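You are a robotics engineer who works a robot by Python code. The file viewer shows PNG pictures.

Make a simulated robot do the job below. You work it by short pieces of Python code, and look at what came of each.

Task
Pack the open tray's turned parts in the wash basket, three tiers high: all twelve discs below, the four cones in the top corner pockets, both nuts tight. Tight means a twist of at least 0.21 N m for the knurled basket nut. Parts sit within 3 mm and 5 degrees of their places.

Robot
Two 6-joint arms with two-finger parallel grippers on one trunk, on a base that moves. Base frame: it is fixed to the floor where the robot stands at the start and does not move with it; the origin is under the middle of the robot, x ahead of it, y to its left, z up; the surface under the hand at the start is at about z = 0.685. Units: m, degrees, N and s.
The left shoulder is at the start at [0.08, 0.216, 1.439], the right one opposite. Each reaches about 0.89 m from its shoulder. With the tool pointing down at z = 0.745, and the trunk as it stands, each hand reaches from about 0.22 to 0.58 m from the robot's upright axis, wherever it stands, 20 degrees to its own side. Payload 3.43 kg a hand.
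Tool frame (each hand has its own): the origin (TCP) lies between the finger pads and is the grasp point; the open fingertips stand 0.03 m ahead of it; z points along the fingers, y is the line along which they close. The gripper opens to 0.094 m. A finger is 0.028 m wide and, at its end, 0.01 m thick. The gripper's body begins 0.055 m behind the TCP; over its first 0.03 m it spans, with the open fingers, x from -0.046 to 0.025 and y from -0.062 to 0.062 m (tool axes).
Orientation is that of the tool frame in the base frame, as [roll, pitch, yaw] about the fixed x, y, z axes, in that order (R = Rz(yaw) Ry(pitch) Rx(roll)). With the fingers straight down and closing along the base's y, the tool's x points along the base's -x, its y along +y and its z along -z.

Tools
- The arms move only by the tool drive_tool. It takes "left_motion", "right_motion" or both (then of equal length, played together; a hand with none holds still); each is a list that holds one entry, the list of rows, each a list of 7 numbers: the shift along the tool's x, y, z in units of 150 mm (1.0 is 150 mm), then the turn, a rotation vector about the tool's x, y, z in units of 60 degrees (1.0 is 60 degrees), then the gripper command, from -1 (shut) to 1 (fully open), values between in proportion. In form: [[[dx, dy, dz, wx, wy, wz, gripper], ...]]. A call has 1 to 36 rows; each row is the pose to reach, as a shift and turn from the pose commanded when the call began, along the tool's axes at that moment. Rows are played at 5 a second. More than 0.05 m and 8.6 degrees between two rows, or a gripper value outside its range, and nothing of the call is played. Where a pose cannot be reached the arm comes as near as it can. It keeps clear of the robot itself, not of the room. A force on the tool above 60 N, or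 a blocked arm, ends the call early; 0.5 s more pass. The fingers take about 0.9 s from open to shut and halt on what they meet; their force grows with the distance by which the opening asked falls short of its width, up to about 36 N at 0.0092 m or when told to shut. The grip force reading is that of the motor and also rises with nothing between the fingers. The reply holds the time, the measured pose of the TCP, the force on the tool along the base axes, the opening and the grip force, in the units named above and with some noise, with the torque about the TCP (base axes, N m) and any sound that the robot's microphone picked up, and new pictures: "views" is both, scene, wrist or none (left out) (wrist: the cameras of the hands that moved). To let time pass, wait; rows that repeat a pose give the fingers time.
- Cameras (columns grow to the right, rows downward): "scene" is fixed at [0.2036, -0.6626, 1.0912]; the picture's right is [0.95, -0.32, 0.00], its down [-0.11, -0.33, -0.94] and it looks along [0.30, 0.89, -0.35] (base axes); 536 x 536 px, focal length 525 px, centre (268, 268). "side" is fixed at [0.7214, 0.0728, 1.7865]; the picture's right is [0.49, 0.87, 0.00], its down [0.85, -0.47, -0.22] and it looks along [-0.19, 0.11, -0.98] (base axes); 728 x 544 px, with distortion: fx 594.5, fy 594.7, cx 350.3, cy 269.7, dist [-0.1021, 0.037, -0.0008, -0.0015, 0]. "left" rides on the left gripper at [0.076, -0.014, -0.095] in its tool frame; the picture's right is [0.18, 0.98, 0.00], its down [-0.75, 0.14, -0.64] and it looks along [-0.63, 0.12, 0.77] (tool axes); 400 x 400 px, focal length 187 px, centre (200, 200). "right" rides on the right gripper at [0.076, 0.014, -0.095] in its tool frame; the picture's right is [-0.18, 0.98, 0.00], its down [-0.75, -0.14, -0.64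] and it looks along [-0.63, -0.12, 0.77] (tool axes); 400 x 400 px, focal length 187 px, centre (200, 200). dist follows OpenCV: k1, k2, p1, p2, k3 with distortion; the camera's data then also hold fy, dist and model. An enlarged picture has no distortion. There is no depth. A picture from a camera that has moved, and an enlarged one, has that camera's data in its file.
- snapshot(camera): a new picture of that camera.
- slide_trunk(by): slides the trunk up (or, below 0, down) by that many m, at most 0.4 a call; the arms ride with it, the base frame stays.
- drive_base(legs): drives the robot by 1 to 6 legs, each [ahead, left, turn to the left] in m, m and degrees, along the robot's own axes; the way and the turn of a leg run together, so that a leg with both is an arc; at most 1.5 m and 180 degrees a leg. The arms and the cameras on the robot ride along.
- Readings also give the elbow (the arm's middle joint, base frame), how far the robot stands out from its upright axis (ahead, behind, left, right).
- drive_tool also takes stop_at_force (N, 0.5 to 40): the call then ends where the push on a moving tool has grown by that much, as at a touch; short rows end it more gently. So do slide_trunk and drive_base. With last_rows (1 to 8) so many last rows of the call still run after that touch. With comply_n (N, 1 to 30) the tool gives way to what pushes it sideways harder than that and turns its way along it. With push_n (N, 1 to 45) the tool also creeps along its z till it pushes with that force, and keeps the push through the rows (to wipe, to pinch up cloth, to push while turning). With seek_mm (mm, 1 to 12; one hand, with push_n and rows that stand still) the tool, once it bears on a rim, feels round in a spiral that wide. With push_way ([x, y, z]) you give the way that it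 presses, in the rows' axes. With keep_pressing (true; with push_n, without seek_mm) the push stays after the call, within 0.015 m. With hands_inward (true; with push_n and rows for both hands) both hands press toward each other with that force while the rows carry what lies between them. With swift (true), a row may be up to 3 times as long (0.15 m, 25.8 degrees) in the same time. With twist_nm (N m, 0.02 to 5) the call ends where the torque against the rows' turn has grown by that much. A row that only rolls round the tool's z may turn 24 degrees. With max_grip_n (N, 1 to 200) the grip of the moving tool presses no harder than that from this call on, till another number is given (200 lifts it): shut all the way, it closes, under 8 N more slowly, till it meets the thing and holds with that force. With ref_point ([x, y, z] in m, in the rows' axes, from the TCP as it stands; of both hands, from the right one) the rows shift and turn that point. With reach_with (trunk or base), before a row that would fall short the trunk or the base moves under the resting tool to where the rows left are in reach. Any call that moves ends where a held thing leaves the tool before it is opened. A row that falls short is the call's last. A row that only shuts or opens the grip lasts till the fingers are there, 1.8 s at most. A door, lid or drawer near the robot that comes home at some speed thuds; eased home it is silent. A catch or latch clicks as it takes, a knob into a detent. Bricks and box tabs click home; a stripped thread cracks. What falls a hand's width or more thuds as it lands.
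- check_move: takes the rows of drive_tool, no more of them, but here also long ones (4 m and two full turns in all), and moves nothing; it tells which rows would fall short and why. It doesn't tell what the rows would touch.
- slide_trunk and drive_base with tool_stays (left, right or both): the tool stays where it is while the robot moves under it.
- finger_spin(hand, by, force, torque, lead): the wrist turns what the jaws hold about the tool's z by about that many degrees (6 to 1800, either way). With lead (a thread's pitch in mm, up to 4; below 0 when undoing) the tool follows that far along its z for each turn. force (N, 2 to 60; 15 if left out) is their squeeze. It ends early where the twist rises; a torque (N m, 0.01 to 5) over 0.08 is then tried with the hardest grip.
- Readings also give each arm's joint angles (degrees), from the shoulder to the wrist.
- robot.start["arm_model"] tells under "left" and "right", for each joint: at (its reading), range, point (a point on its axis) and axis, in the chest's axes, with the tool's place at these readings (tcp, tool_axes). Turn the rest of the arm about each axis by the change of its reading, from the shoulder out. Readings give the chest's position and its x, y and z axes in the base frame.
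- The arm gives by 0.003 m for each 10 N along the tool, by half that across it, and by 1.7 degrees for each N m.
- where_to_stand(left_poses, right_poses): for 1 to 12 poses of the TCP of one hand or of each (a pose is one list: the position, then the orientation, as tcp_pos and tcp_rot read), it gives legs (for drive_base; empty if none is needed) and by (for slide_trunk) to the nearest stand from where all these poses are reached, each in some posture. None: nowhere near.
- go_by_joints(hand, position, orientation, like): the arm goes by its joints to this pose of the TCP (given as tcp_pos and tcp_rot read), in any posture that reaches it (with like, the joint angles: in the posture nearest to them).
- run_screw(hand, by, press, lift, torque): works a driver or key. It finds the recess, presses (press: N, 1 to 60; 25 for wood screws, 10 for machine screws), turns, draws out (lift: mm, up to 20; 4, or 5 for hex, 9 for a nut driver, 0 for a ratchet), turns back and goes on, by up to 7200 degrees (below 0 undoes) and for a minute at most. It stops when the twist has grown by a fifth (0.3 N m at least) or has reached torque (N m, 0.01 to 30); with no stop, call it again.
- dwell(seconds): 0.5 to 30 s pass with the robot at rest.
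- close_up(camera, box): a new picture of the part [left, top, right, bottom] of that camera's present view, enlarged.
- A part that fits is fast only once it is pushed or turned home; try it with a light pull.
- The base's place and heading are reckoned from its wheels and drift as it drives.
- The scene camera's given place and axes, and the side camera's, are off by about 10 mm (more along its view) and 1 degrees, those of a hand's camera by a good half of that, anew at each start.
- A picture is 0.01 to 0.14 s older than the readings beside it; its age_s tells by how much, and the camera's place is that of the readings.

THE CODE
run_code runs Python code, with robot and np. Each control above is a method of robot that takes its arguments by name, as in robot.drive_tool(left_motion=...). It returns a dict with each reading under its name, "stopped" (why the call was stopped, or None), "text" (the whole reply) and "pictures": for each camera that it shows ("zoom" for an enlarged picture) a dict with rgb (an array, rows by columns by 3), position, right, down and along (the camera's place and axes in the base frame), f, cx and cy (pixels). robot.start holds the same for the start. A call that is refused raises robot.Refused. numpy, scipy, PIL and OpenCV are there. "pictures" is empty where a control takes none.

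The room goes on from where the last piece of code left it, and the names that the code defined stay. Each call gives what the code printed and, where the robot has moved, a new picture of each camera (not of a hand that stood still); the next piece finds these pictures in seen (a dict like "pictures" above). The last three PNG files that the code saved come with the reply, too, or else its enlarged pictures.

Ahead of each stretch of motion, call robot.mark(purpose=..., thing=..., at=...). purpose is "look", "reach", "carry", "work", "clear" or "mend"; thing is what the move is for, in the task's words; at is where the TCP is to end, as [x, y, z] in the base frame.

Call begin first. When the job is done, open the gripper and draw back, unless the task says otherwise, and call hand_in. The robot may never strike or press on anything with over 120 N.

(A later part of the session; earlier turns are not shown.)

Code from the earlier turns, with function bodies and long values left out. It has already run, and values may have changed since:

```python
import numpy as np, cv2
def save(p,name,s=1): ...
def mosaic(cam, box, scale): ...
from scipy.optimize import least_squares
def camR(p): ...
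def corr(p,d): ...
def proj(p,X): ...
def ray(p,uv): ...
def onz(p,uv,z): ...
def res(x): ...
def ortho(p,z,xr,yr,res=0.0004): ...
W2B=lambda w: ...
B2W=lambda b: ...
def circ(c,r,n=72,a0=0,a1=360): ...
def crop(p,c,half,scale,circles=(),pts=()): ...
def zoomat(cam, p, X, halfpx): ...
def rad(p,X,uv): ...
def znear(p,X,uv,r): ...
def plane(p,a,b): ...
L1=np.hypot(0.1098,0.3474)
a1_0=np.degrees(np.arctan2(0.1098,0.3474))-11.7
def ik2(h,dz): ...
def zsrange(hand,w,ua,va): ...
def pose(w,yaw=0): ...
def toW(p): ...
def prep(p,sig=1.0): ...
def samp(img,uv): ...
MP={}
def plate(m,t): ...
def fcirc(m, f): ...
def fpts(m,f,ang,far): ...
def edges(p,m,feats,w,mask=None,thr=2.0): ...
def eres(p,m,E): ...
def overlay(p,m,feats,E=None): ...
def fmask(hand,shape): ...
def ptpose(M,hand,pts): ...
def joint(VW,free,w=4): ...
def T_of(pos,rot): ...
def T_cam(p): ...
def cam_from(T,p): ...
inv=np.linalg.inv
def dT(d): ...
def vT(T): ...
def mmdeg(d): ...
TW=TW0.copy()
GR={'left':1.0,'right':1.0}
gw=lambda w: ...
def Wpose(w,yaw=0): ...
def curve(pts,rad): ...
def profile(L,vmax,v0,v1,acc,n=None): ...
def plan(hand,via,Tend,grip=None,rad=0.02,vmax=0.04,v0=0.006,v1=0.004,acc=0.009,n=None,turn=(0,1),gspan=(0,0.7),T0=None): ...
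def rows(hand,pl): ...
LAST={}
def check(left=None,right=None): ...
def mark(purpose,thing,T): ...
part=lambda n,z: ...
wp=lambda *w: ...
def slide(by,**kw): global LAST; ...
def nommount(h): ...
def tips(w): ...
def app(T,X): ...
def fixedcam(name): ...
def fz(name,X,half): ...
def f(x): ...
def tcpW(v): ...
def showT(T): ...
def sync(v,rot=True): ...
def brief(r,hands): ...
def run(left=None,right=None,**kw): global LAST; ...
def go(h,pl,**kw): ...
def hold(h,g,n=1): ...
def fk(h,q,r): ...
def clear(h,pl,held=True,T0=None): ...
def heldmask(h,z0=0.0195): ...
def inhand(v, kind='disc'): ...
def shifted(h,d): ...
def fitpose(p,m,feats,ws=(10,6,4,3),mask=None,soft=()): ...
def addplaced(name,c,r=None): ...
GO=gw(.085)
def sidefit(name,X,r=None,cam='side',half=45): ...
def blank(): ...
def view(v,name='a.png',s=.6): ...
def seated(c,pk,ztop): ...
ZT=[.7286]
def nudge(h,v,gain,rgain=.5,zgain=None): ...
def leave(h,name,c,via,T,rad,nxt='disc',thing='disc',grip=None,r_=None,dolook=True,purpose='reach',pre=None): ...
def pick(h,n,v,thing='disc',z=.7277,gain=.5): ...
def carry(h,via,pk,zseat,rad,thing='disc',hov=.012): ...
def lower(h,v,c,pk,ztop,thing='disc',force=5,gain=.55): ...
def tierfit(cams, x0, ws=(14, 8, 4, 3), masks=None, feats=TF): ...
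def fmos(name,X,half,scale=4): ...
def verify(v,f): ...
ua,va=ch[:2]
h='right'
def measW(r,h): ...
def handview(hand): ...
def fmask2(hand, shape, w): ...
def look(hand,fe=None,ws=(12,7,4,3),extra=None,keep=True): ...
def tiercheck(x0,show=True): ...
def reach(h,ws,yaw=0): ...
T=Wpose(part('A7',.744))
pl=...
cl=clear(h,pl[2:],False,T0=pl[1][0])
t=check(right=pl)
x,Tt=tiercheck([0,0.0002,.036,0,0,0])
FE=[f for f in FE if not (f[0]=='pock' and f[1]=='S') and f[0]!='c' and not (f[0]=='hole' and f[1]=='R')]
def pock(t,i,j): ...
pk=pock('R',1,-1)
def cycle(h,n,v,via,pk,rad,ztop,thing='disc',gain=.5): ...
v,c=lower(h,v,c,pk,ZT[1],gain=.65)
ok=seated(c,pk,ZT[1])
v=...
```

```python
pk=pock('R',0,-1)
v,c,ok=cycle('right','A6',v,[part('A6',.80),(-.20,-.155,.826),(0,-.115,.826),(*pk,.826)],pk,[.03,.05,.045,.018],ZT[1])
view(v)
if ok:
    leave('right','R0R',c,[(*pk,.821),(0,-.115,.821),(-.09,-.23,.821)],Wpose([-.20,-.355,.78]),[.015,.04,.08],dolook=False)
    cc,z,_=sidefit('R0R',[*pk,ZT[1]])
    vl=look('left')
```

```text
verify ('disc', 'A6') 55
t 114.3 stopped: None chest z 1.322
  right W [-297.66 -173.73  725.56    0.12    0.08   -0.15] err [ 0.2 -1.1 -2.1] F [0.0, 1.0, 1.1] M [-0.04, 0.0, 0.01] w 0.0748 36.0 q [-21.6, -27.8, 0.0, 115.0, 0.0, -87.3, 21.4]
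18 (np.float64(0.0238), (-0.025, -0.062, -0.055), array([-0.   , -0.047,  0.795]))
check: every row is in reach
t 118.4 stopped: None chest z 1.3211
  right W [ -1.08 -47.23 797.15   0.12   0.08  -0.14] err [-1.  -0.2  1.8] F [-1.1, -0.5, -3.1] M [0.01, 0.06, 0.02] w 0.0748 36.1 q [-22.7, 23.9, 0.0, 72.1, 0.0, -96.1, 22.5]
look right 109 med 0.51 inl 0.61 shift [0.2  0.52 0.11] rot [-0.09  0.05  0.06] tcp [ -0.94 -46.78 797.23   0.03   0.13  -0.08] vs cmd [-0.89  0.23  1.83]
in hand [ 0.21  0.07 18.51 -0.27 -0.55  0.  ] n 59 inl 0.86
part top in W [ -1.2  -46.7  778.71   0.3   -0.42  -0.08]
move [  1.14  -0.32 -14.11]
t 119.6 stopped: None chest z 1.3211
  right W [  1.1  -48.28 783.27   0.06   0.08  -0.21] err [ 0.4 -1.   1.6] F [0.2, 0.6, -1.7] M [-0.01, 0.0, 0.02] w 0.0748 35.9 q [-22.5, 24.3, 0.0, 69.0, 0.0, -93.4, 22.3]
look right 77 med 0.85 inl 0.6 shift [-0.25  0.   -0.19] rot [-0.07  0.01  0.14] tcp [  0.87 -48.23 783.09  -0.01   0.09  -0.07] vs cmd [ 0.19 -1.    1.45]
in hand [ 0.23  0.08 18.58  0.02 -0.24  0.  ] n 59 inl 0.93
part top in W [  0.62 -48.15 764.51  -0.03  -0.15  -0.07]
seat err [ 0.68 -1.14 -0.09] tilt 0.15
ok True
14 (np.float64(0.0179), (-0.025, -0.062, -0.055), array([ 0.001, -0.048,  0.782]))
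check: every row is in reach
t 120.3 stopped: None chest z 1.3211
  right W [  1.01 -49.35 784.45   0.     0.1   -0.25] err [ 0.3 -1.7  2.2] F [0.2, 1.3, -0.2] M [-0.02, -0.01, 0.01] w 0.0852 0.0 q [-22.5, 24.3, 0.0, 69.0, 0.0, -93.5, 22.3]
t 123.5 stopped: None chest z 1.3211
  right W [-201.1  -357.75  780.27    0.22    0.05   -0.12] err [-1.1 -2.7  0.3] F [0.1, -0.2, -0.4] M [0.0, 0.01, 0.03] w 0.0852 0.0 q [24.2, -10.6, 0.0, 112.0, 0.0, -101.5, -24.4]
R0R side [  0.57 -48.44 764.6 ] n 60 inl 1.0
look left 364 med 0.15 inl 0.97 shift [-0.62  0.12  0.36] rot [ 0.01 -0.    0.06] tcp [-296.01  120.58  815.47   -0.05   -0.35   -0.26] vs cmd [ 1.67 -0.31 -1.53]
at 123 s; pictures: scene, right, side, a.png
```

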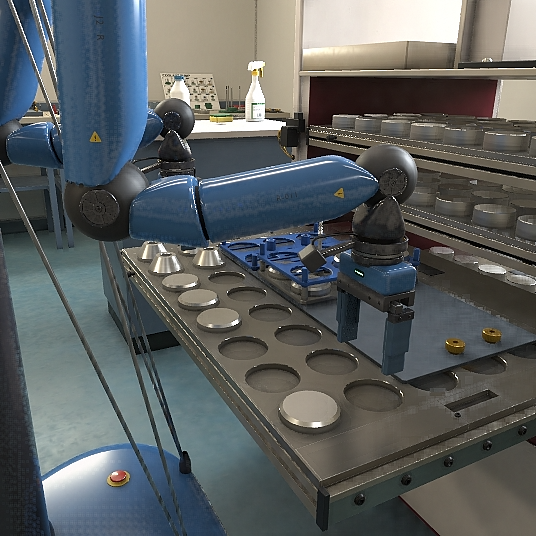

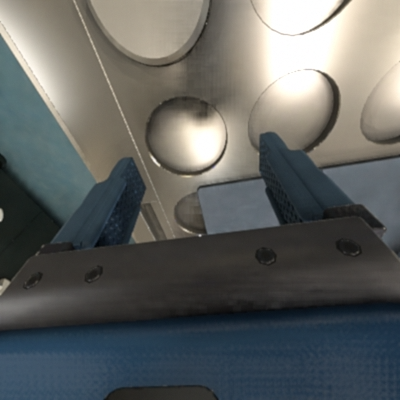

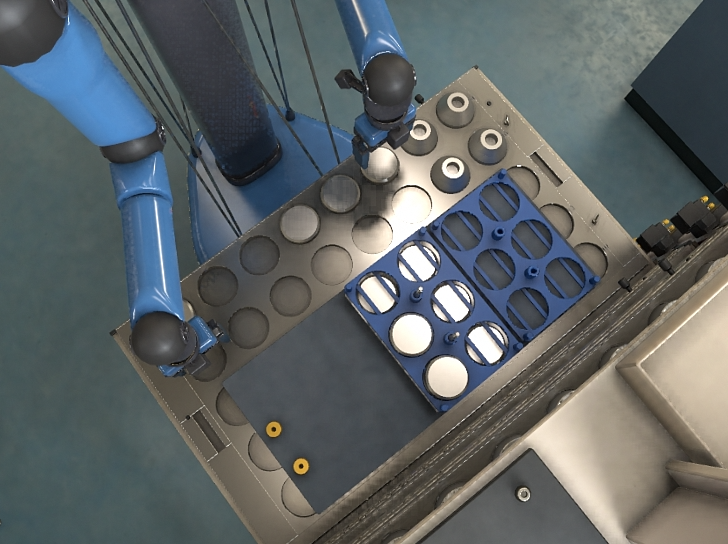

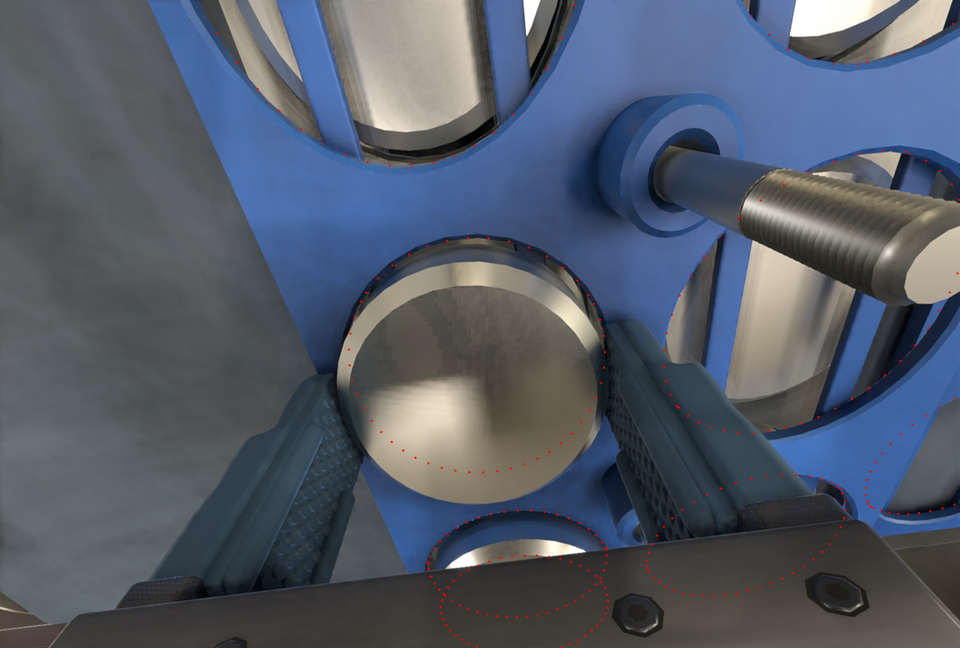

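```python
h='left'
pk=pock('R',1,1)
v,c,ok=cycle(h,'A3',vl,[part('A3',.80),(-.21,.115,.826),(.095,.11,.826),(*pk,.826)],pk,[.03,.05,.045,.018],ZT[1],gain=.9)
view(v)
if ok:
    v=leave(h,'R1L',c,[(*pk,.821),(.095,.11,.821),(-.12,.10,.821),(-.21,.06,.815),part('A4',.785)],Wpose(part('A4',.744)),[.015,.04,.06,.04,.03])
    cc,z,_=sidefit('R1L',[*pk,ZT[1]])
```

```text
verify ('disc', 'A3') 54
t 126.4 stopped: None chest z 1.3214
  left W [-298.1   119.08  726.84   -0.13   -0.16    0.13] err [-0.4 -1.8 -0.9] F [0.0, -0.8, 0.4] M [0.1, -0.03, 0.0] w 0.0748 35.4 q [-23.7, -27.8, 0.0, 115.1, 0.0, -87.0, 24.1]
20 (np.float64(0.0238), (-0.025, -0.062, -0.055), array([0.095, 0.048, 0.795]))
check: every row is in reach
t 130.7 stopped: None chest z 1.3214
  left W [ 94.55  45.77 795.04  -0.23  -0.11   0.1 ] err [-0.4 -2.1 -0.4] F [0.1, -0.8, -2.1] M [0.01, 0.03, -0.01] w 0.0748 36.0 q [-14.4, 40.5, 0.0, 43.4, 0.2, -83.6, 14.7]
look left 239 med 0.39 inl 0.79 shift [0.74 1.14 0.07] rot [-0.05 -0.02  0.02] tcp [ 95.32  46.87 795.13  -0.28  -0.13   0.13] vs cmd [ 0.35 -1.05 -0.27]
in hand [-0.02 -0.09 19.04  0.11  0.29  0.  ] n 58 inl 0.95
part top in W [ 95.39  46.68 776.08  -0.39   0.15   0.13]
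move [ -0.42   1.24 -11.48]
t 131.8 stopped: None chest z 1.3202
  left W [ 95.88  46.92 783.76  -0.25  -0.05   0.02] err [ 1.2 -1.8  0.1] F [0.4, 0.4, -2.5] M [0.03, -0.01, -0.01] w 0.0748 35.7 q [-14.2, 41.2, 0.0, 40.1, 0.2, -81.1, 14.6]
look left 214 med 0.42 inl 0.79 shift [-0.44  1.22  0.69] rot [-0.02 -0.02  0.09] tcp [ 95.45  48.25 784.47  -0.27  -0.07   0.11] vs cmd [ 0.74 -0.44  0.84]
in hand [-0.02 -0.09 19.05  0.05  0.31  0.  ] n 59 inl 0.97
part top in W [ 95.49  48.06 765.42  -0.32   0.24   0.11]
seat err [0.52 0.14 0.82] tilt 0.4
ok True
17 (np.float64(0.0191), (-0.025, -0.062, -0.055), array([0.095, 0.049, 0.784]))
check: every row is in reach
t 132.6 stopped: None chest z 1.3202
  left W [ 98.52  48.52 784.4   -0.3   -0.2    0.05] err [3.5 0.  0.4] F [-0.3, -0.4, 0.4] M [-0.03, 0.01, -0.04] w 0.0848 0.0 q [-14.2, 41.4, 0.0, 39.7, 0.2, -80.8, 14.5]
t 136.5 stopped: None chest z 1.3196
  left W [-297.11   22.22  744.43   -0.09    0.     -0.  ] err [ 0.2 -0.9  0.4] F [-0.2, 0.4, 0.3] M [0.0, 0.01, 0.01] w 0.0848 0.1 q [-45.6, -19.0, 0.0, 112.3, 0.1, -93.3, 45.9]
look left 94 med 0.21 inl 1.0 shift [-0.28  1.15 -0.29] rot [0.02 0.   0.08] tcp [-297.42   23.51  744.13   -0.08    0.01    0.08] vs cmd [-0.11  0.4   0.13]
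R1L side [ 95.73  47.81 764.6 ] n 60 inl 1.0
at 136 s; pictures: scene, left, side, a.png
```

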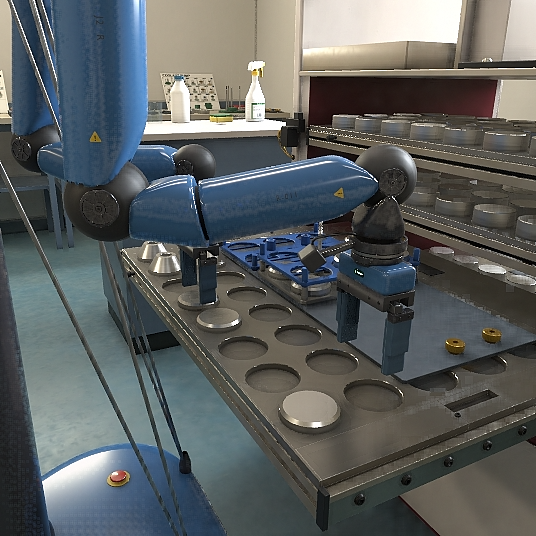

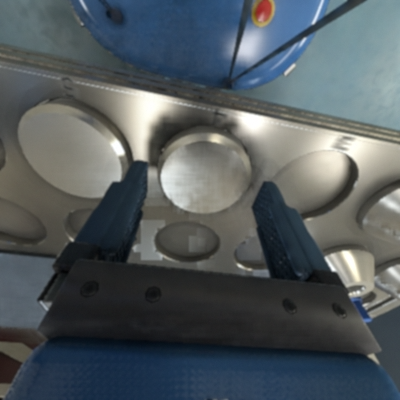

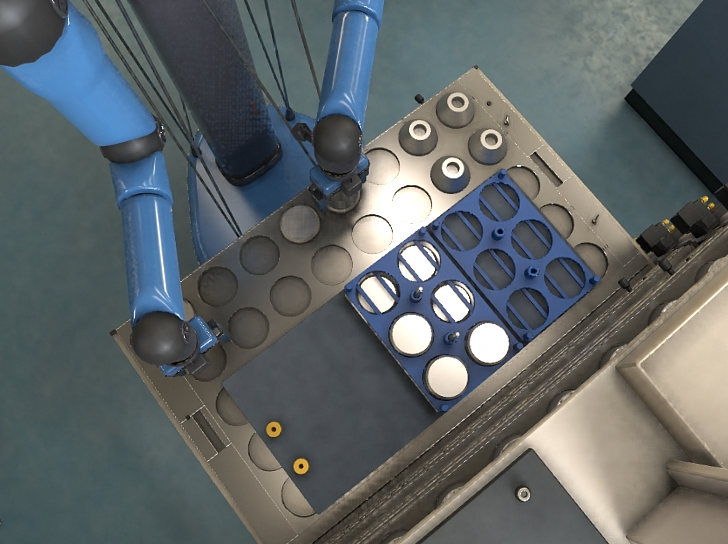

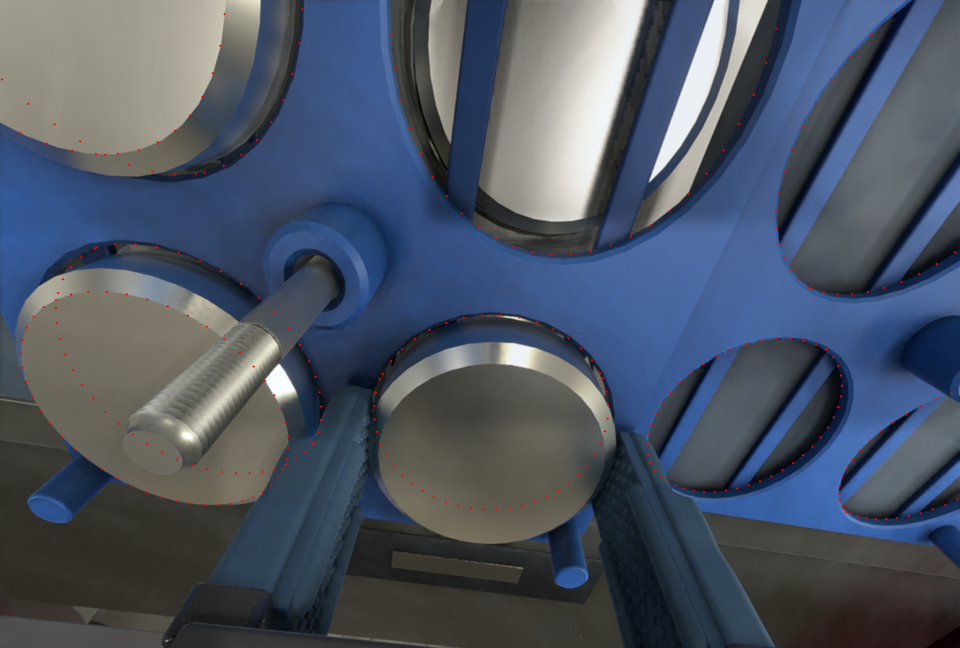

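```python
pk=pock('R',0,1)
v,c,ok=cycle(h,'A4',v,[part('A4',.80),(-.21,.055,.826),(-.10,.105,.826),(0,.105,.826),(*pk,.826)],pk,[.03,.04,.05,.04,.018],ZT[1])
view(v)
if ok:
    v=leave(h,'R0L',c,[(*pk,.821),(0,.105,.821),(-.10,.095,.821),(-.22,-.01,.815),part('A5',.785)],Wpose(part('A5',.744)),[.015,.035,.05,.04,.03])
    cc,z,_=sidefit('R0L',[*pk,ZT[1]])
```

```text
verify ('disc', 'A4') 56
t 138.9 stopped: None chest z 1.3196
  left W [-299.17   22.65  728.78   -0.07    0.12    0.01] err [-1.9 -0.5  1.1] F [-0.6, 0.5, 0.4] M [0.05, -0.02, 0.01] w 0.0748 35.4 q [-45.6, -18.7, 0.0, 109.2, 0.1, -90.4, 45.9]
17 (np.float64(0.0238), (-0.025, -0.062, -0.055), array([-0.   ,  0.048,  0.795]))
check: every row is in reach
t 142.7 stopped: None chest z 1.3196
  left W [  1.16  48.63 794.74  -0.06   0.15  -0.02] err [ 1.2  0.7 -0.7] F [-0.5, 0.3, -2.5] M [0.02, -0.03, -0.03] w 0.0748 36.3 q [-17.1, 21.1, 0.0, 76.0, 0.1, -97.1, 17.4]
look left 355 med 0.42 inl 0.7 shift [-0.5  -0.22 -0.18] rot [-0.   -0.04  0.15] tcp [  0.68  48.62 794.62  -0.06   0.11   0.12] vs cmd [ 0.71  0.68 -0.78]
in hand [-0.45 -0.11 19.22 -0.04 -0.01  0.  ] n 58 inl 0.9
part top in W [  1.09  48.5  775.4   -0.02   0.1    0.12]
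move [ -1.12  -0.55 -10.8 ]
t 143.8 stopped: None chest z 1.3196
  left W [  0.03  46.96 783.39  -0.04   0.12   0.  ] err [ 0.9 -0.7 -0.8] F [-0.2, -0.8, -2.5] M [-0.01, -0.05, 0.01] w 0.0748 35.9 q [-17.2, 20.9, 0.0, 74.3, 0.1, -95.1, 17.6]
look left 330 med 0.44 inl 0.71 shift [-0.5   0.32  0.31] rot [-0.03 -0.01  0.1 ] tcp [ -0.48  47.38 783.71  -0.06   0.1    0.1 ] vs cmd [ 0.36 -0.32 -0.46]
in hand [-0.47 -0.11 19.23 -0.15 -0.07  0.  ] n 59 inl 0.98
part top in W [ -0.04  47.25 764.48   0.09   0.04   0.1 ]
seat err [-0.01 -0.69 -0.12] tilt 0.1
ok True
16 (np.float64(0.0184), (-0.025, -0.062, -0.055), array([-0.001,  0.048,  0.784]))
check: every row is in reach
t 144.8 stopped: None chest z 1.3196
  left W [  0.79  47.45 784.1   -0.1    0.    -0.05] err [ 1.5 -0.1  0.1] F [-0.1, -0.5, 0.3] M [0.02, 0.01, 0.03] w 0.0846 0.1 q [-17.2, 21.0, 0.0, 74.3, 0.1, -95.2, 17.6]
t 148.3 stopped: None chest z 1.3196
  left W [-297.5   -74.82  743.65   -0.08    0.14    0.06] err [-0.4  0.2 -0.3] F [-0.3, -0.3, 0.2] M [0.02, 0.0, -0.02] w 0.0846 0.1 q [-58.1, -6.7, 0.0, 101.7, 0.1, -94.9, 58.5]
look left 59 med 0.11 inl 0.97 shift [-0.5   0.7   0.14] rot [ 0.   -0.01  0.  ] tcp [-297.99  -74.12  743.8    -0.08    0.13    0.06] vs cmd [-0.88  0.91 -0.2 ]
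R0L side [ -0.34  47.14 764.6 ] n 60 inl 1.0
at 148 s; pictures: scene, left, side, a.png
```

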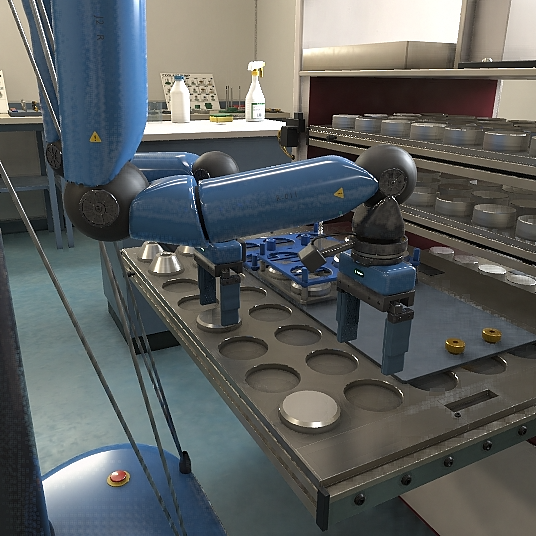

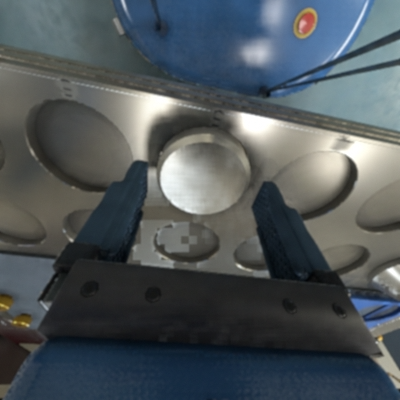

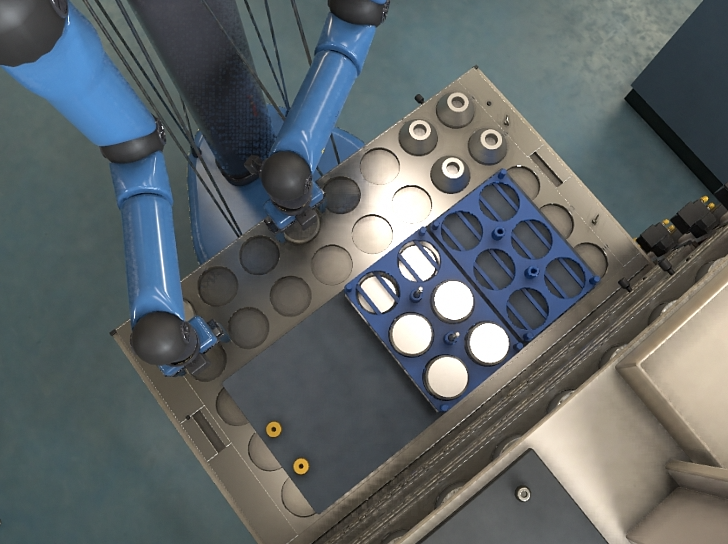

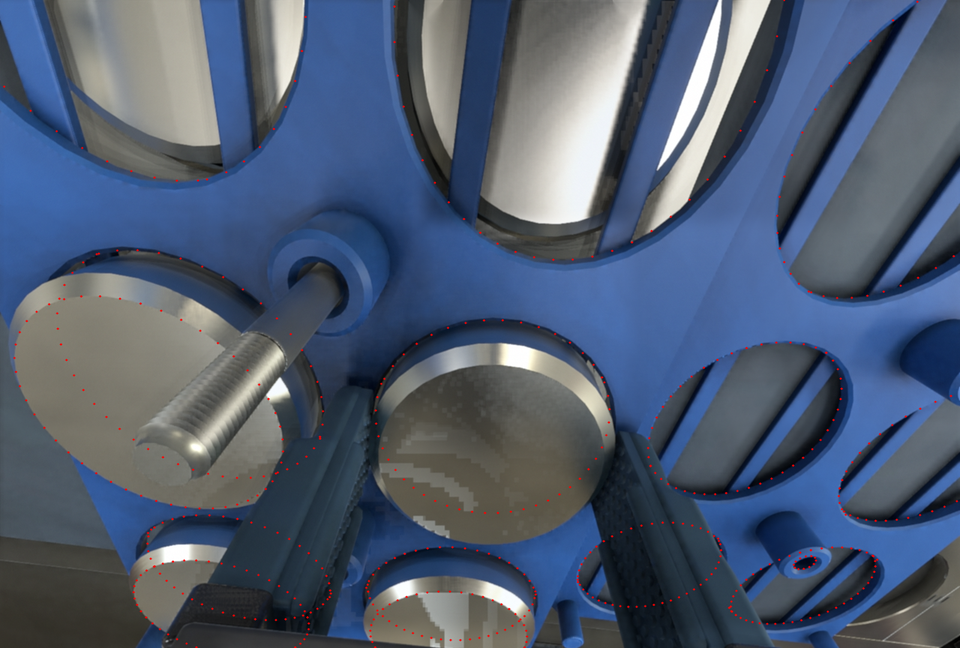

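```python
pk=pock('R',-1,1)
v,c,ok=cycle(h,'A5',v,[part('A5',.80),(-.22,-.025,.826),(*pk,.826)],pk,[.03,.04,.022],ZT[1])
view(v)
if ok:
    addplaced('R-1L',c[:3,3])
    SL=fcirc(MP,('hole','L',-1))[0]; print(SL)
    mark('clear','disc',Wpose([*pk,.821])); r=go(h,hold(h,GO),views='none')
    T=Wpose([SL[0],SL[1],.78],-90)
    pl=plan(h,[wp(*pk,.822),wp(-.095,.11,.822),wp(SL[0],SL[1],.812)],T,grip=gw(.042),rad=[.015,.035,.02],turn=(.28,.92),gspan=(.3,1),v1=.002,n=18)
    cl=clear(h,pl,False); print(len(pl),cl); t=check(left=pl)
    if 'short' not in t and cl[0]>.006:
        mark('reach','basket tier',Wpose([SL[0],SL[1],.7486],-90))
        r=go(h,pl)
        cc,z,_=sidefit('R-1L',[*pk,ZT[1]])
        za=fz('side',[.15,.28,.85],50); zb=fz('scene',[.15,.28,.87],60)
        save(np.hstack([za['rgb'][:536],zb['rgb']]),'b.png')
```

```text
verify ('disc', 'A5') 57
t 150.2 stopped: None chest z 1.3195
  left W [-296.9   -73.58  728.76   -0.03    0.07    0.07] err [0.2 1.5 1.1] F [0.5, 0.4, -0.3] M [-0.02, -0.02, -0.01] w 0.0748 36.0 q [-58.1, -6.5, 0.0, 98.8, 0.1, -92.2, 58.4]
14 (np.float64(0.0239), (-0.025, -0.062, -0.055), array([-0.095,  0.048,  0.795]))
check: every row is in reach
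t 153.3 stopped: None chest z 1.3196
  left W [-94.67  46.17 795.79   0.01   0.13   0.06] err [ 0.4 -1.8  0.4] F [0.4, 0.7, -1.9] M [-0.01, 0.01, -0.02] w 0.0748 35.7 q [-21.4, 6.6, 0.0, 96.4, 0.0, -103.1, 21.8]
look left 264 med 0.38 inl 0.79 shift [0.55 0.56 1.06] rot [0.06 0.01 0.02] tcp [-94.15  46.87 796.86   0.08   0.14   0.08] vs cmd [ 0.89 -1.1   1.46]
in hand [-0.36 -0.12 20.09 -0.   -0.05  0.  ] n 59 inl 0.98
part top in W [-93.83  46.78 776.77   0.08   0.09   0.08]
move [ -1.2    1.19 -12.17]
t 154.6 stopped: None chest z 1.3196
  left W [-95.79  47.63 784.21  -0.05   0.1    0.03] err [ 0.  -1.   0.7] F [-0.3, 0.9, -3.7] M [0.01, 0.0, -0.02] w 0.0748 36.1 q [-21.2, 6.0, 0.0, 94.9, 0.1, -101.0, 21.6]
look left 248 med 0.42 inl 0.75 shift [0.16 1.31 0.54] rot [0.08 0.03 0.05] tcp [-95.69  49.13 784.73   0.03   0.13   0.08] vs cmd [0.15 0.47 1.27]
in hand [-0.35 -0.13 20.04  0.   -0.1   0.  ] n 58 inl 0.98
part top in W [-95.39  49.01 764.7    0.03   0.03   0.08]
seat err [-0.35  1.04  0.1 ] tilt 0.04
ok True
[-0.0469  0.2052  0.7358]
t 155.8 stopped: None chest z 1.3196
  left W [-94.32  48.19 783.9    0.     0.1   -0.05] err [ 1.5 -0.7 -0.1] F [0.5, -0.3, -0.3] M [0.03, -0.01, -0.01] w 0.085 0.0 q [-21.2, 6.1, 0.0, 94.7, 0.1, -100.9, 21.6]
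18 (np.float64(0.0198), (-0.025, -0.062, -0.055), array([-0.096,  0.049,  0.784]))
check: every row is in reach
t 159.6 stopped: None chest z 1.3196
  left W [-44.73 203.87 780.21  -0.15   0.04 -90.44] err [ 2.2 -1.3  0.2] F [-0.2, -0.9, -0.5] M [-0.02, -0.02, -0.03] w 0.0417 0.1 q [2.1, 9.5, 0.0, 89.8, 0.2, -99.4, -92.2]
R-1L side [-95.24  48.49 764.6 ] n 60 inl 1.0
at 160 s; pictures: scene, left, side, a.png, b.png
```

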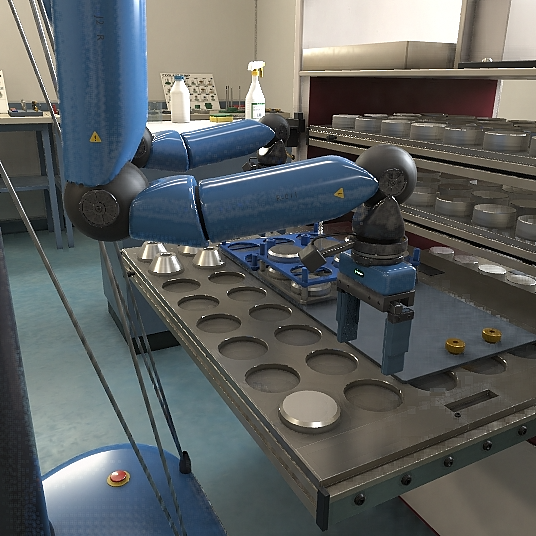

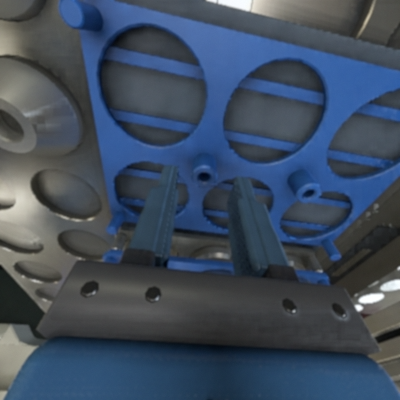

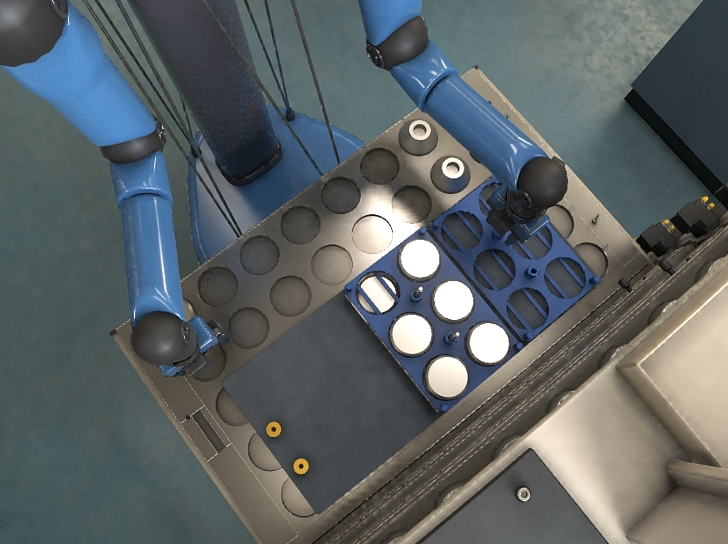

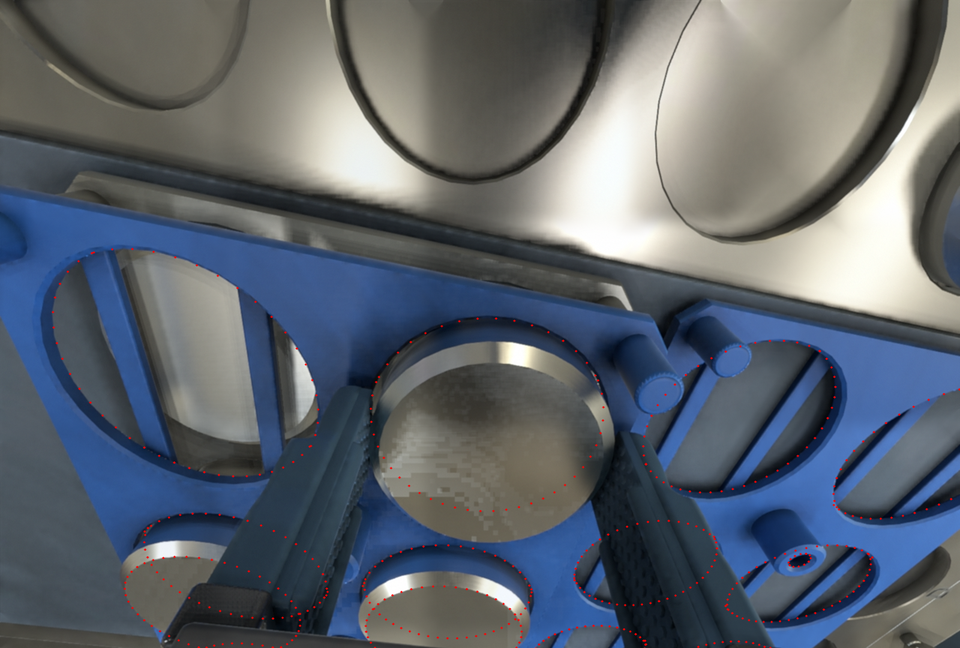

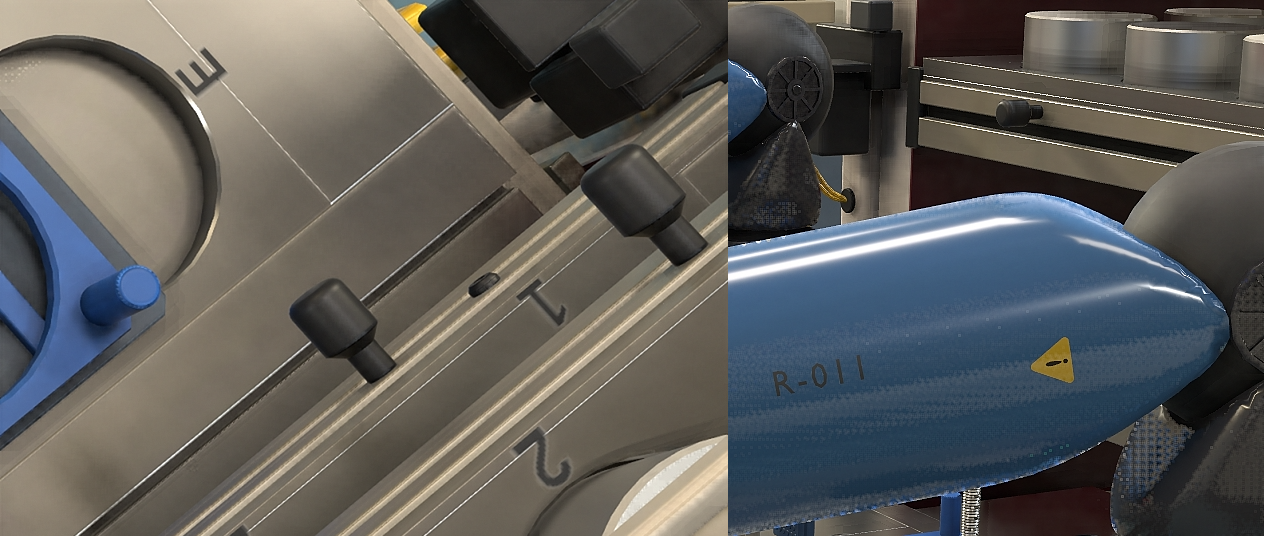

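```python
s=least_squares(lambda Y:np.r_[proj(za,Y)-(608,166),proj(zb,Y)-(1005-728,113)],[.15,.28,.95],x_scale=1e-3);print('upper knob tip',s.x,s.fun)
s2=least_squares(lambda zz:proj(za,np.r_[s.x[:2],zz])-(308,296),[.8]);print('lower z',s2.x,s2.fun)
mark('reach','disc',Wpose(part('A8',.744)))
r=slide(.152,tool_stays='both')
h='right'
print(reach('right',[part('A8',.77),part('A8',.744),part('A8',.727),part('A8',.765),(-.22,-.27,.80),(-.15,-.14,.826),(-.095,-.047,.826),(-.095,-.047,.783)]))
print(reach('left',[(-.047,.205,.7486),(-.047,.205,.79),(-.077,.205,.80),(-.077,.18,.898),(-.047,0,.898),(-.047,0,.82)],-90))
print(reach('left',[(-.2,.3,.8),part('A1',.79),part('A1',.744),part('A1',.727),part('A1',.78),(-.21,.2,.85),(-.095,.047,.862),(-.095,-.047,.862),(-.095,-.047,.819)]))
```

```text
upper knob tip [0.1532 0.2842 0.9558] [ 0.0113  0.2542 -0.6497 -0.1686]
lower z [0.814] [1.491  3.3443]
t 162.6 stopped: None chest z 1.4718
  left W [-45.61 205.06 779.7   -0.31  -0.16 -90.35] err [ 1.3 -0.2 -0.3] F [0.1, 0.6, 0.5] M [0.01, -0.02, -0.01] w 0.0417 0.0 q [2.1, 15.5, 0.0, 53.5, 0.2, -69.1, -92.1]
  right W [-202.24 -357.65  778.75    0.      0.1    -0.25] err [-2.2 -2.7 -1.3] F [-0.2, -0.7, 0.6] M [0.01, 0.0, -0.03] w 0.0852 0.0 q [24.0, -6.8, 0.0, 80.7, -0.1, -74.0, -24.1]
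right hand would fall short: row 1, 2, 4 (row 1: the arm would meet the robot's body; short by 0.019 m and 0.0 degrees; another posture of the arm reaches the last pose; with reach_with the robot looks for a place from which the rows are in reach)
every row is in reach
left hand would fall short: row 2, 3, 4, 5, 6 (row 2: the arm would meet the robot's body; short by 0.027 m and 0.0 degrees; another posture of the arm reaches the last pose; with reach_with the robot looks for a place from which the rows are in reach)
at 163 s; pictures: scene, side
```

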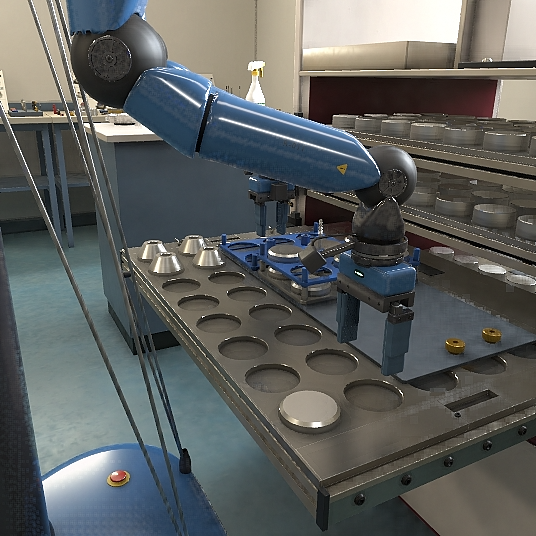

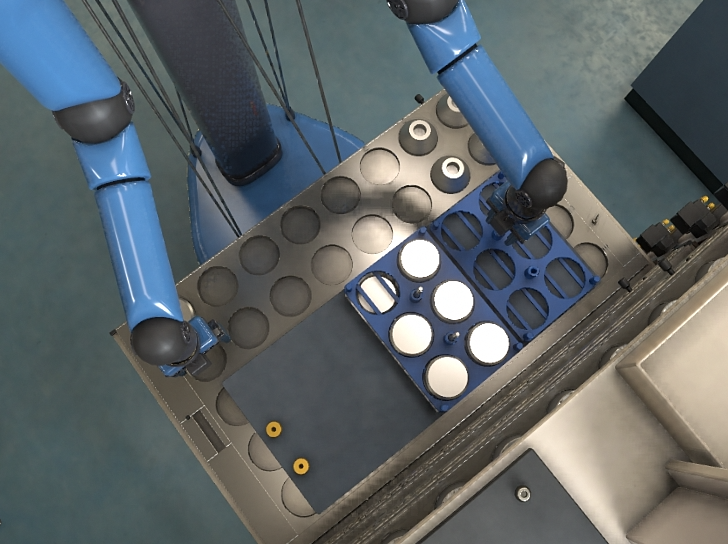

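```python
def okpose(h,T):
    return 'short' not in robot.check_move(**{h+'_motion':rows(h,[(T,GR[h])])})['text']
def elbow(h,w,zs):
    sh=np.array([ua+.08,va+(.2155 if h=='left' else -.2155)]); d=np.array(w[:2])-sh; hh=np.linalg.norm(d); q=ik2(hh,zs-w[2]-.205)
    a=np.radians(q[0]+a1_0); e=sh+d/hh*L1*np.sin(a)
    return np.r_[e-[ua,va],-L1*np.cos(a)].round(4),round(np.degrees(np.arctan2(d[1],d[0])),1),round(q[0],1)
for hh,n in (('right','A8'),('left','A1')):
    for z in (.727,.745,.76,.78):
        lo,hi=-.33,-.18
        for _ in range(7):
            m=(lo+hi)/2
            if okpose(hh,Wpose([m,MP[n+'v'],z])): hi=m
            else: lo=m
        print(n,z,'min u',round(hi,4),elbow(hh,[hi,MP[n+'v'],z],1.473))
for z in (.727,.745,.76): print(z,[elbow('right',part('A8',z),zs) for zs in (1.49,1.51)],[elbow('left',part('A1',z),zs) for zs in (1.49,1.51)])
print(LAST['trunk travel left (down, up)'])
```

```text
A8 0.727 min u -0.3042 (array([ 0.0354, -0.1782, -0.3597]), np.float64(-39.9), np.float64(-15.0))
A8 0.745 min u -0.2937 (array([ 0.0319, -0.1778, -0.3592]), np.float64(-38.1), np.float64(-15.5))
A8 0.76 min u -0.2878 (array([ 0.0285, -0.1765, -0.3586]), np.float64(-37.1), np.float64(-16.1))
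A8 0.78 min u -0.2784 (array([ 0.0259, -0.1766, -0.3582]), np.float64(-35.7), np.float64(-16.4))
A1 0.727 min u -0.3042 (array([ 0.0305,  0.1767, -0.3589]), np.float64(38.1), np.float64(-15.8))
A1 0.745 min u -0.2937 (array([ 0.027 ,  0.1766, -0.3584]), np.float64(36.3), np.float64(-16.2))
A1 0.76 min u -0.2866 (array([ 0.0242,  0.1762, -0.3579]), np.float64(35.2), np.float64(-16.6))
A1 0.78 min u -0.2784 (array([ 0.0211,  0.1758, -0.3573]), np.float64(33.9), np.float64(-17.1))
0.727 [(array([ 0.047 , -0.1889, -0.3619]), np.float64(-38.8), np.float64(-12.5)), (array([ 0.0591, -0.1987, -0.3633]), np.float64(-38.8), np.float64(-10.1))] [(array([ 0.0426,  0.1874, -0.3613]), np.float64(36.9), np.float64(-13.2)), (array([ 0.0549,  0.1967, -0.363 ]), np.float64(36.9), np.float64(-10.8))]
0.745 [(array([ 0.0377, -0.1815, -0.3603]), np.float64(-38.8), np.float64(-14.4)), (array([ 0.0481, -0.1898, -0.362 ]), np.float64(-38.8), np.float64(-12.3))] [(array([ 0.0331,  0.1803, -0.3596]), np.float64(36.9), np.float64(-15.1)), (array([ 0.0437,  0.1883, -0.3615]), np.float64(36.9), np.float64(-13.0))]
0.76 [(array([ 0.0309, -0.176 , -0.3588]), np.float64(-38.8), np.float64(-15.8)), (array([ 0.0401, -0.1834, -0.3607]), np.float64(-38.8), np.float64(-13.9))] [(array([ 0.0261,  0.175 , -0.358 ]), np.float64(36.9), np.float64(-16.5)), (array([ 0.0356,  0.1821, -0.3601]), np.float64(36.9), np.float64(-14.6))]
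[-0.805, 0.035]
at 163 s; pictures: scene, side
```

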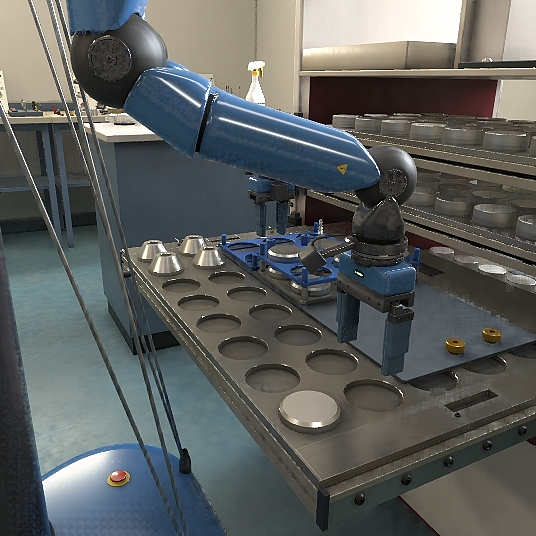

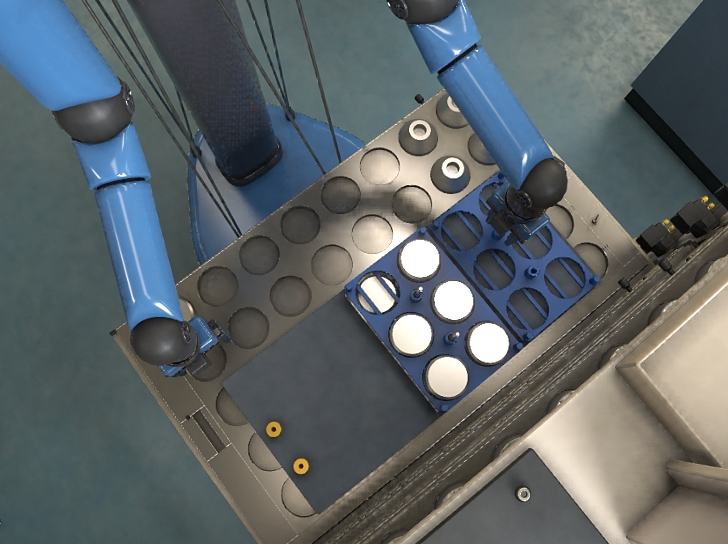

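```python
r=slide(.013)
h='right'
T=Wpose(part('A8',.743))
pl=plan(h,[wp(-.262,MP['A8v'],.752)],T,rad=.03,v1=.003,vmax=.025,acc=.006); t=check(right=pl)
if 'short' not in t:
    r=go(h,pl); v=look(h); view(v)
```

```text
t 163.5 stopped: None chest z 1.4851
  left W [-44.25 205.97 792.5   -0.31  -0.16 -90.35] err [ 2.6  0.7 -0.5] F [0.2, -0.7, -0.5] M [0.0, -0.01, 0.01] w 0.0417 0.1 q [2.1, 15.5, 0.0, 53.4, 0.2, -69.0, -92.1]
  right W [-200.73 -357.69  793.25    0.      0.1    -0.25] err [-0.7 -2.7  0.2] F [-0.2, -0.4, -0.6] M [-0.01, -0.01, -0.02] w 0.0852 0.0 q [23.9, -6.8, 0.0, 80.8, -0.1, -74.1, -24.1]
check: every row is in reach
t 165.4 stopped: None chest z 1.4851
  right W [-298.   -369.65  740.97    0.15    0.06   -0.21] err [-0.1 -0.7 -2. ] F [-0.4, 0.2, -1.0] M [0.01, 0.02, -0.01] w 0.0852 0.1 q [38.2, -14.3, 0.0, 77.0, 0.0, -62.7, -38.3]
look right 58 med 0.1 inl 1.0 shift [-0.56  0.2   0.72] rot [-0.01 -0.    0.  ] tcp [-298.55 -369.46  741.69    0.13    0.06   -0.21] vs cmd [-0.68 -0.55 -1.31]
at 165 s; pictures: scene, right, left, side, a.png
```

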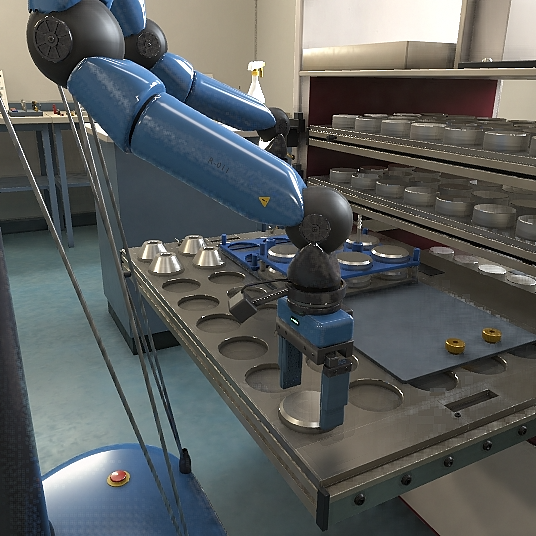

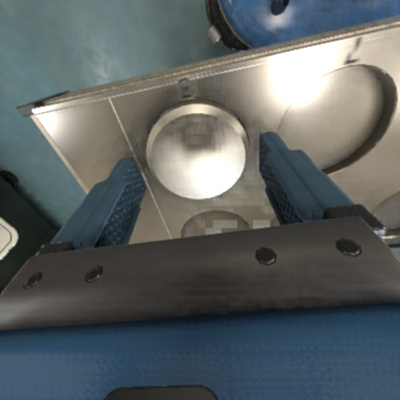

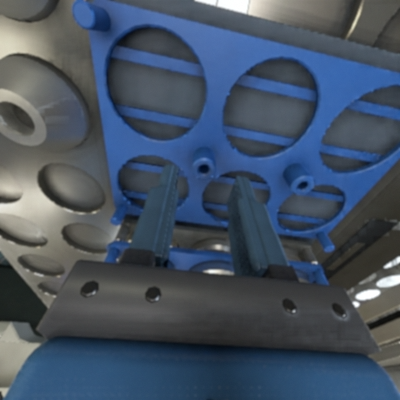

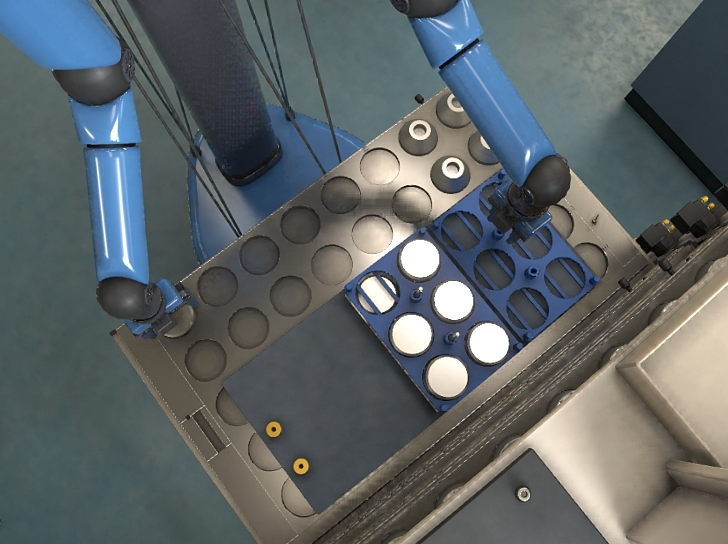

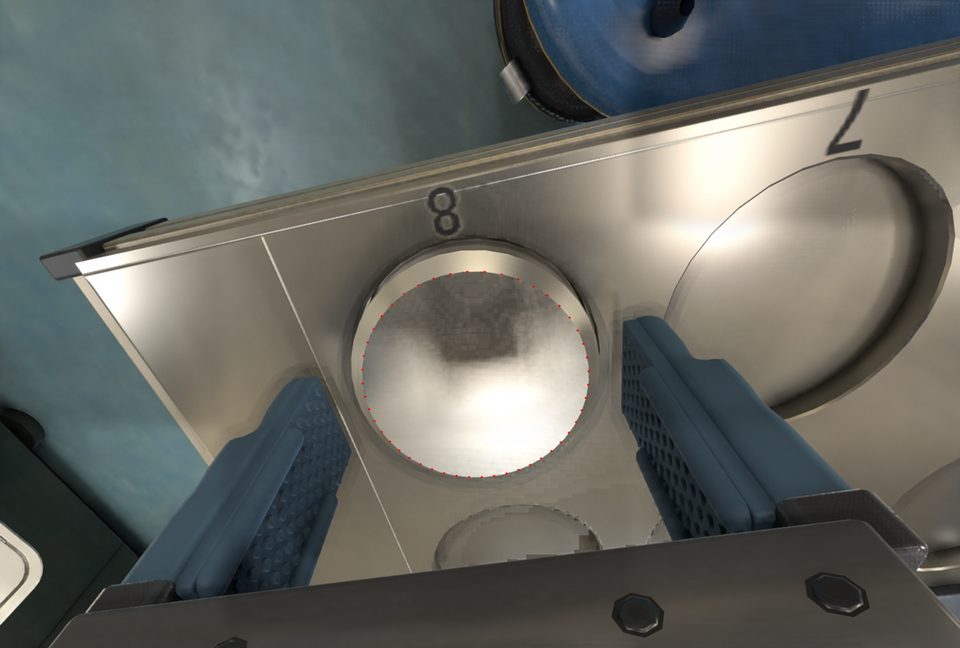

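```python
pk=pock('R',-1,-1)
via=[part('A8',.750),(-.26,-.33,.775),(-.175,-.175,.826),(*pk,.826)]; rad=[.006,.025,.05,.022]
pl=plan(h,[wp(x) for x in via],Wpose([*pk,.795]),rad=rad,v0=.004,v1=.0015,acc=.006,T0=Wpose(part('A8',.7277)))
print([((inv(TW)@T_)[:3,3]*1000).round() for T_,g in pl[:5]])
t=check(right=pl); assert 'short' not in t
v,c,ok=cycle(h,'A8',v,via,pk,rad,ZT[1])
view(v)
```

```text
[array([-298., -369.,  735.]), array([-298., -369.,  747.]), array([-287., -358.,  757.]), array([-272., -342.,  767.]), array([-255., -320.,  778.])]
check: every row is in reach
verify ('disc', 'A8') 58
t 167.4 stopped: None chest z 1.4851
  right W [-298.26 -369.49  727.79    0.17    0.11   -0.15] err [-0.4 -0.6  0.1] F [-0.1, 0.2, 0.1] M [0.04, 0.1, -0.04] w 0.075 35.9 q [38.3, -12.8, 0.0, 72.7, 0.0, -60.0, -38.5]
17 (np.float64(0.0239), (-0.025, -0.062, -0.055), array([-0.095, -0.047,  0.795]))
check: every row is in reach
t 171.3 stopped: None chest z 1.4851
  right W [-95.58 -47.5  797.67   0.12  -0.08  -0.18] err [-0.5 -0.5  2.3] F [0.1, 0.4, -3.0] M [-0.02, 0.0, 0.01] w 0.075 36.0 q [-27.7, 14.6, 0.0, 55.7, 0.0, -70.2, 27.5]
look right 90 med 0.27 inl 0.81 shift [-0.84  0.05 -0.32] rot [-0.11  0.07  0.02] tcp [-96.52 -47.6  797.29   0.01  -0.01  -0.15] vs cmd [-1.47 -0.6   1.89]
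in hand [-0.55  0.08 19.33 -0.05 -0.4   0.  ] n 59 inl 0.97
part top in W [-95.97 -47.52 777.96   0.06  -0.41  -0.15]
move [  0.91   0.52 -13.36]
t 172.4 stopped: None chest z 1.4851
  right W [-96.81 -48.62 783.95   0.13   0.    -0.24] err [-2.  -1.9  1.5] F [0.4, 0.0, -2.9] M [-0.01, 0.03, 0.02] w 0.075 35.5 q [-27.7, 16.0, 0.0, 51.1, 0.0, -67.0, 27.5]
look right 65 med 0.55 inl 0.71 shift [-0.36  1.22  0.74] rot [-0.11  0.03  0.05] tcp [-97.19 -47.51 784.68   0.03   0.03  -0.19] vs cmd [-2.39 -0.77  2.28]
in hand [-0.53  0.08 19.34  0.07 -0.17  0.  ] n 60 inl 0.98
part top in W [-96.68 -47.42 765.34  -0.05  -0.14  -0.19]
seat err [-1.62 -0.43  0.74] tilt 0.15
ok True
at 172 s; pictures: scene, right, side, a.png
```

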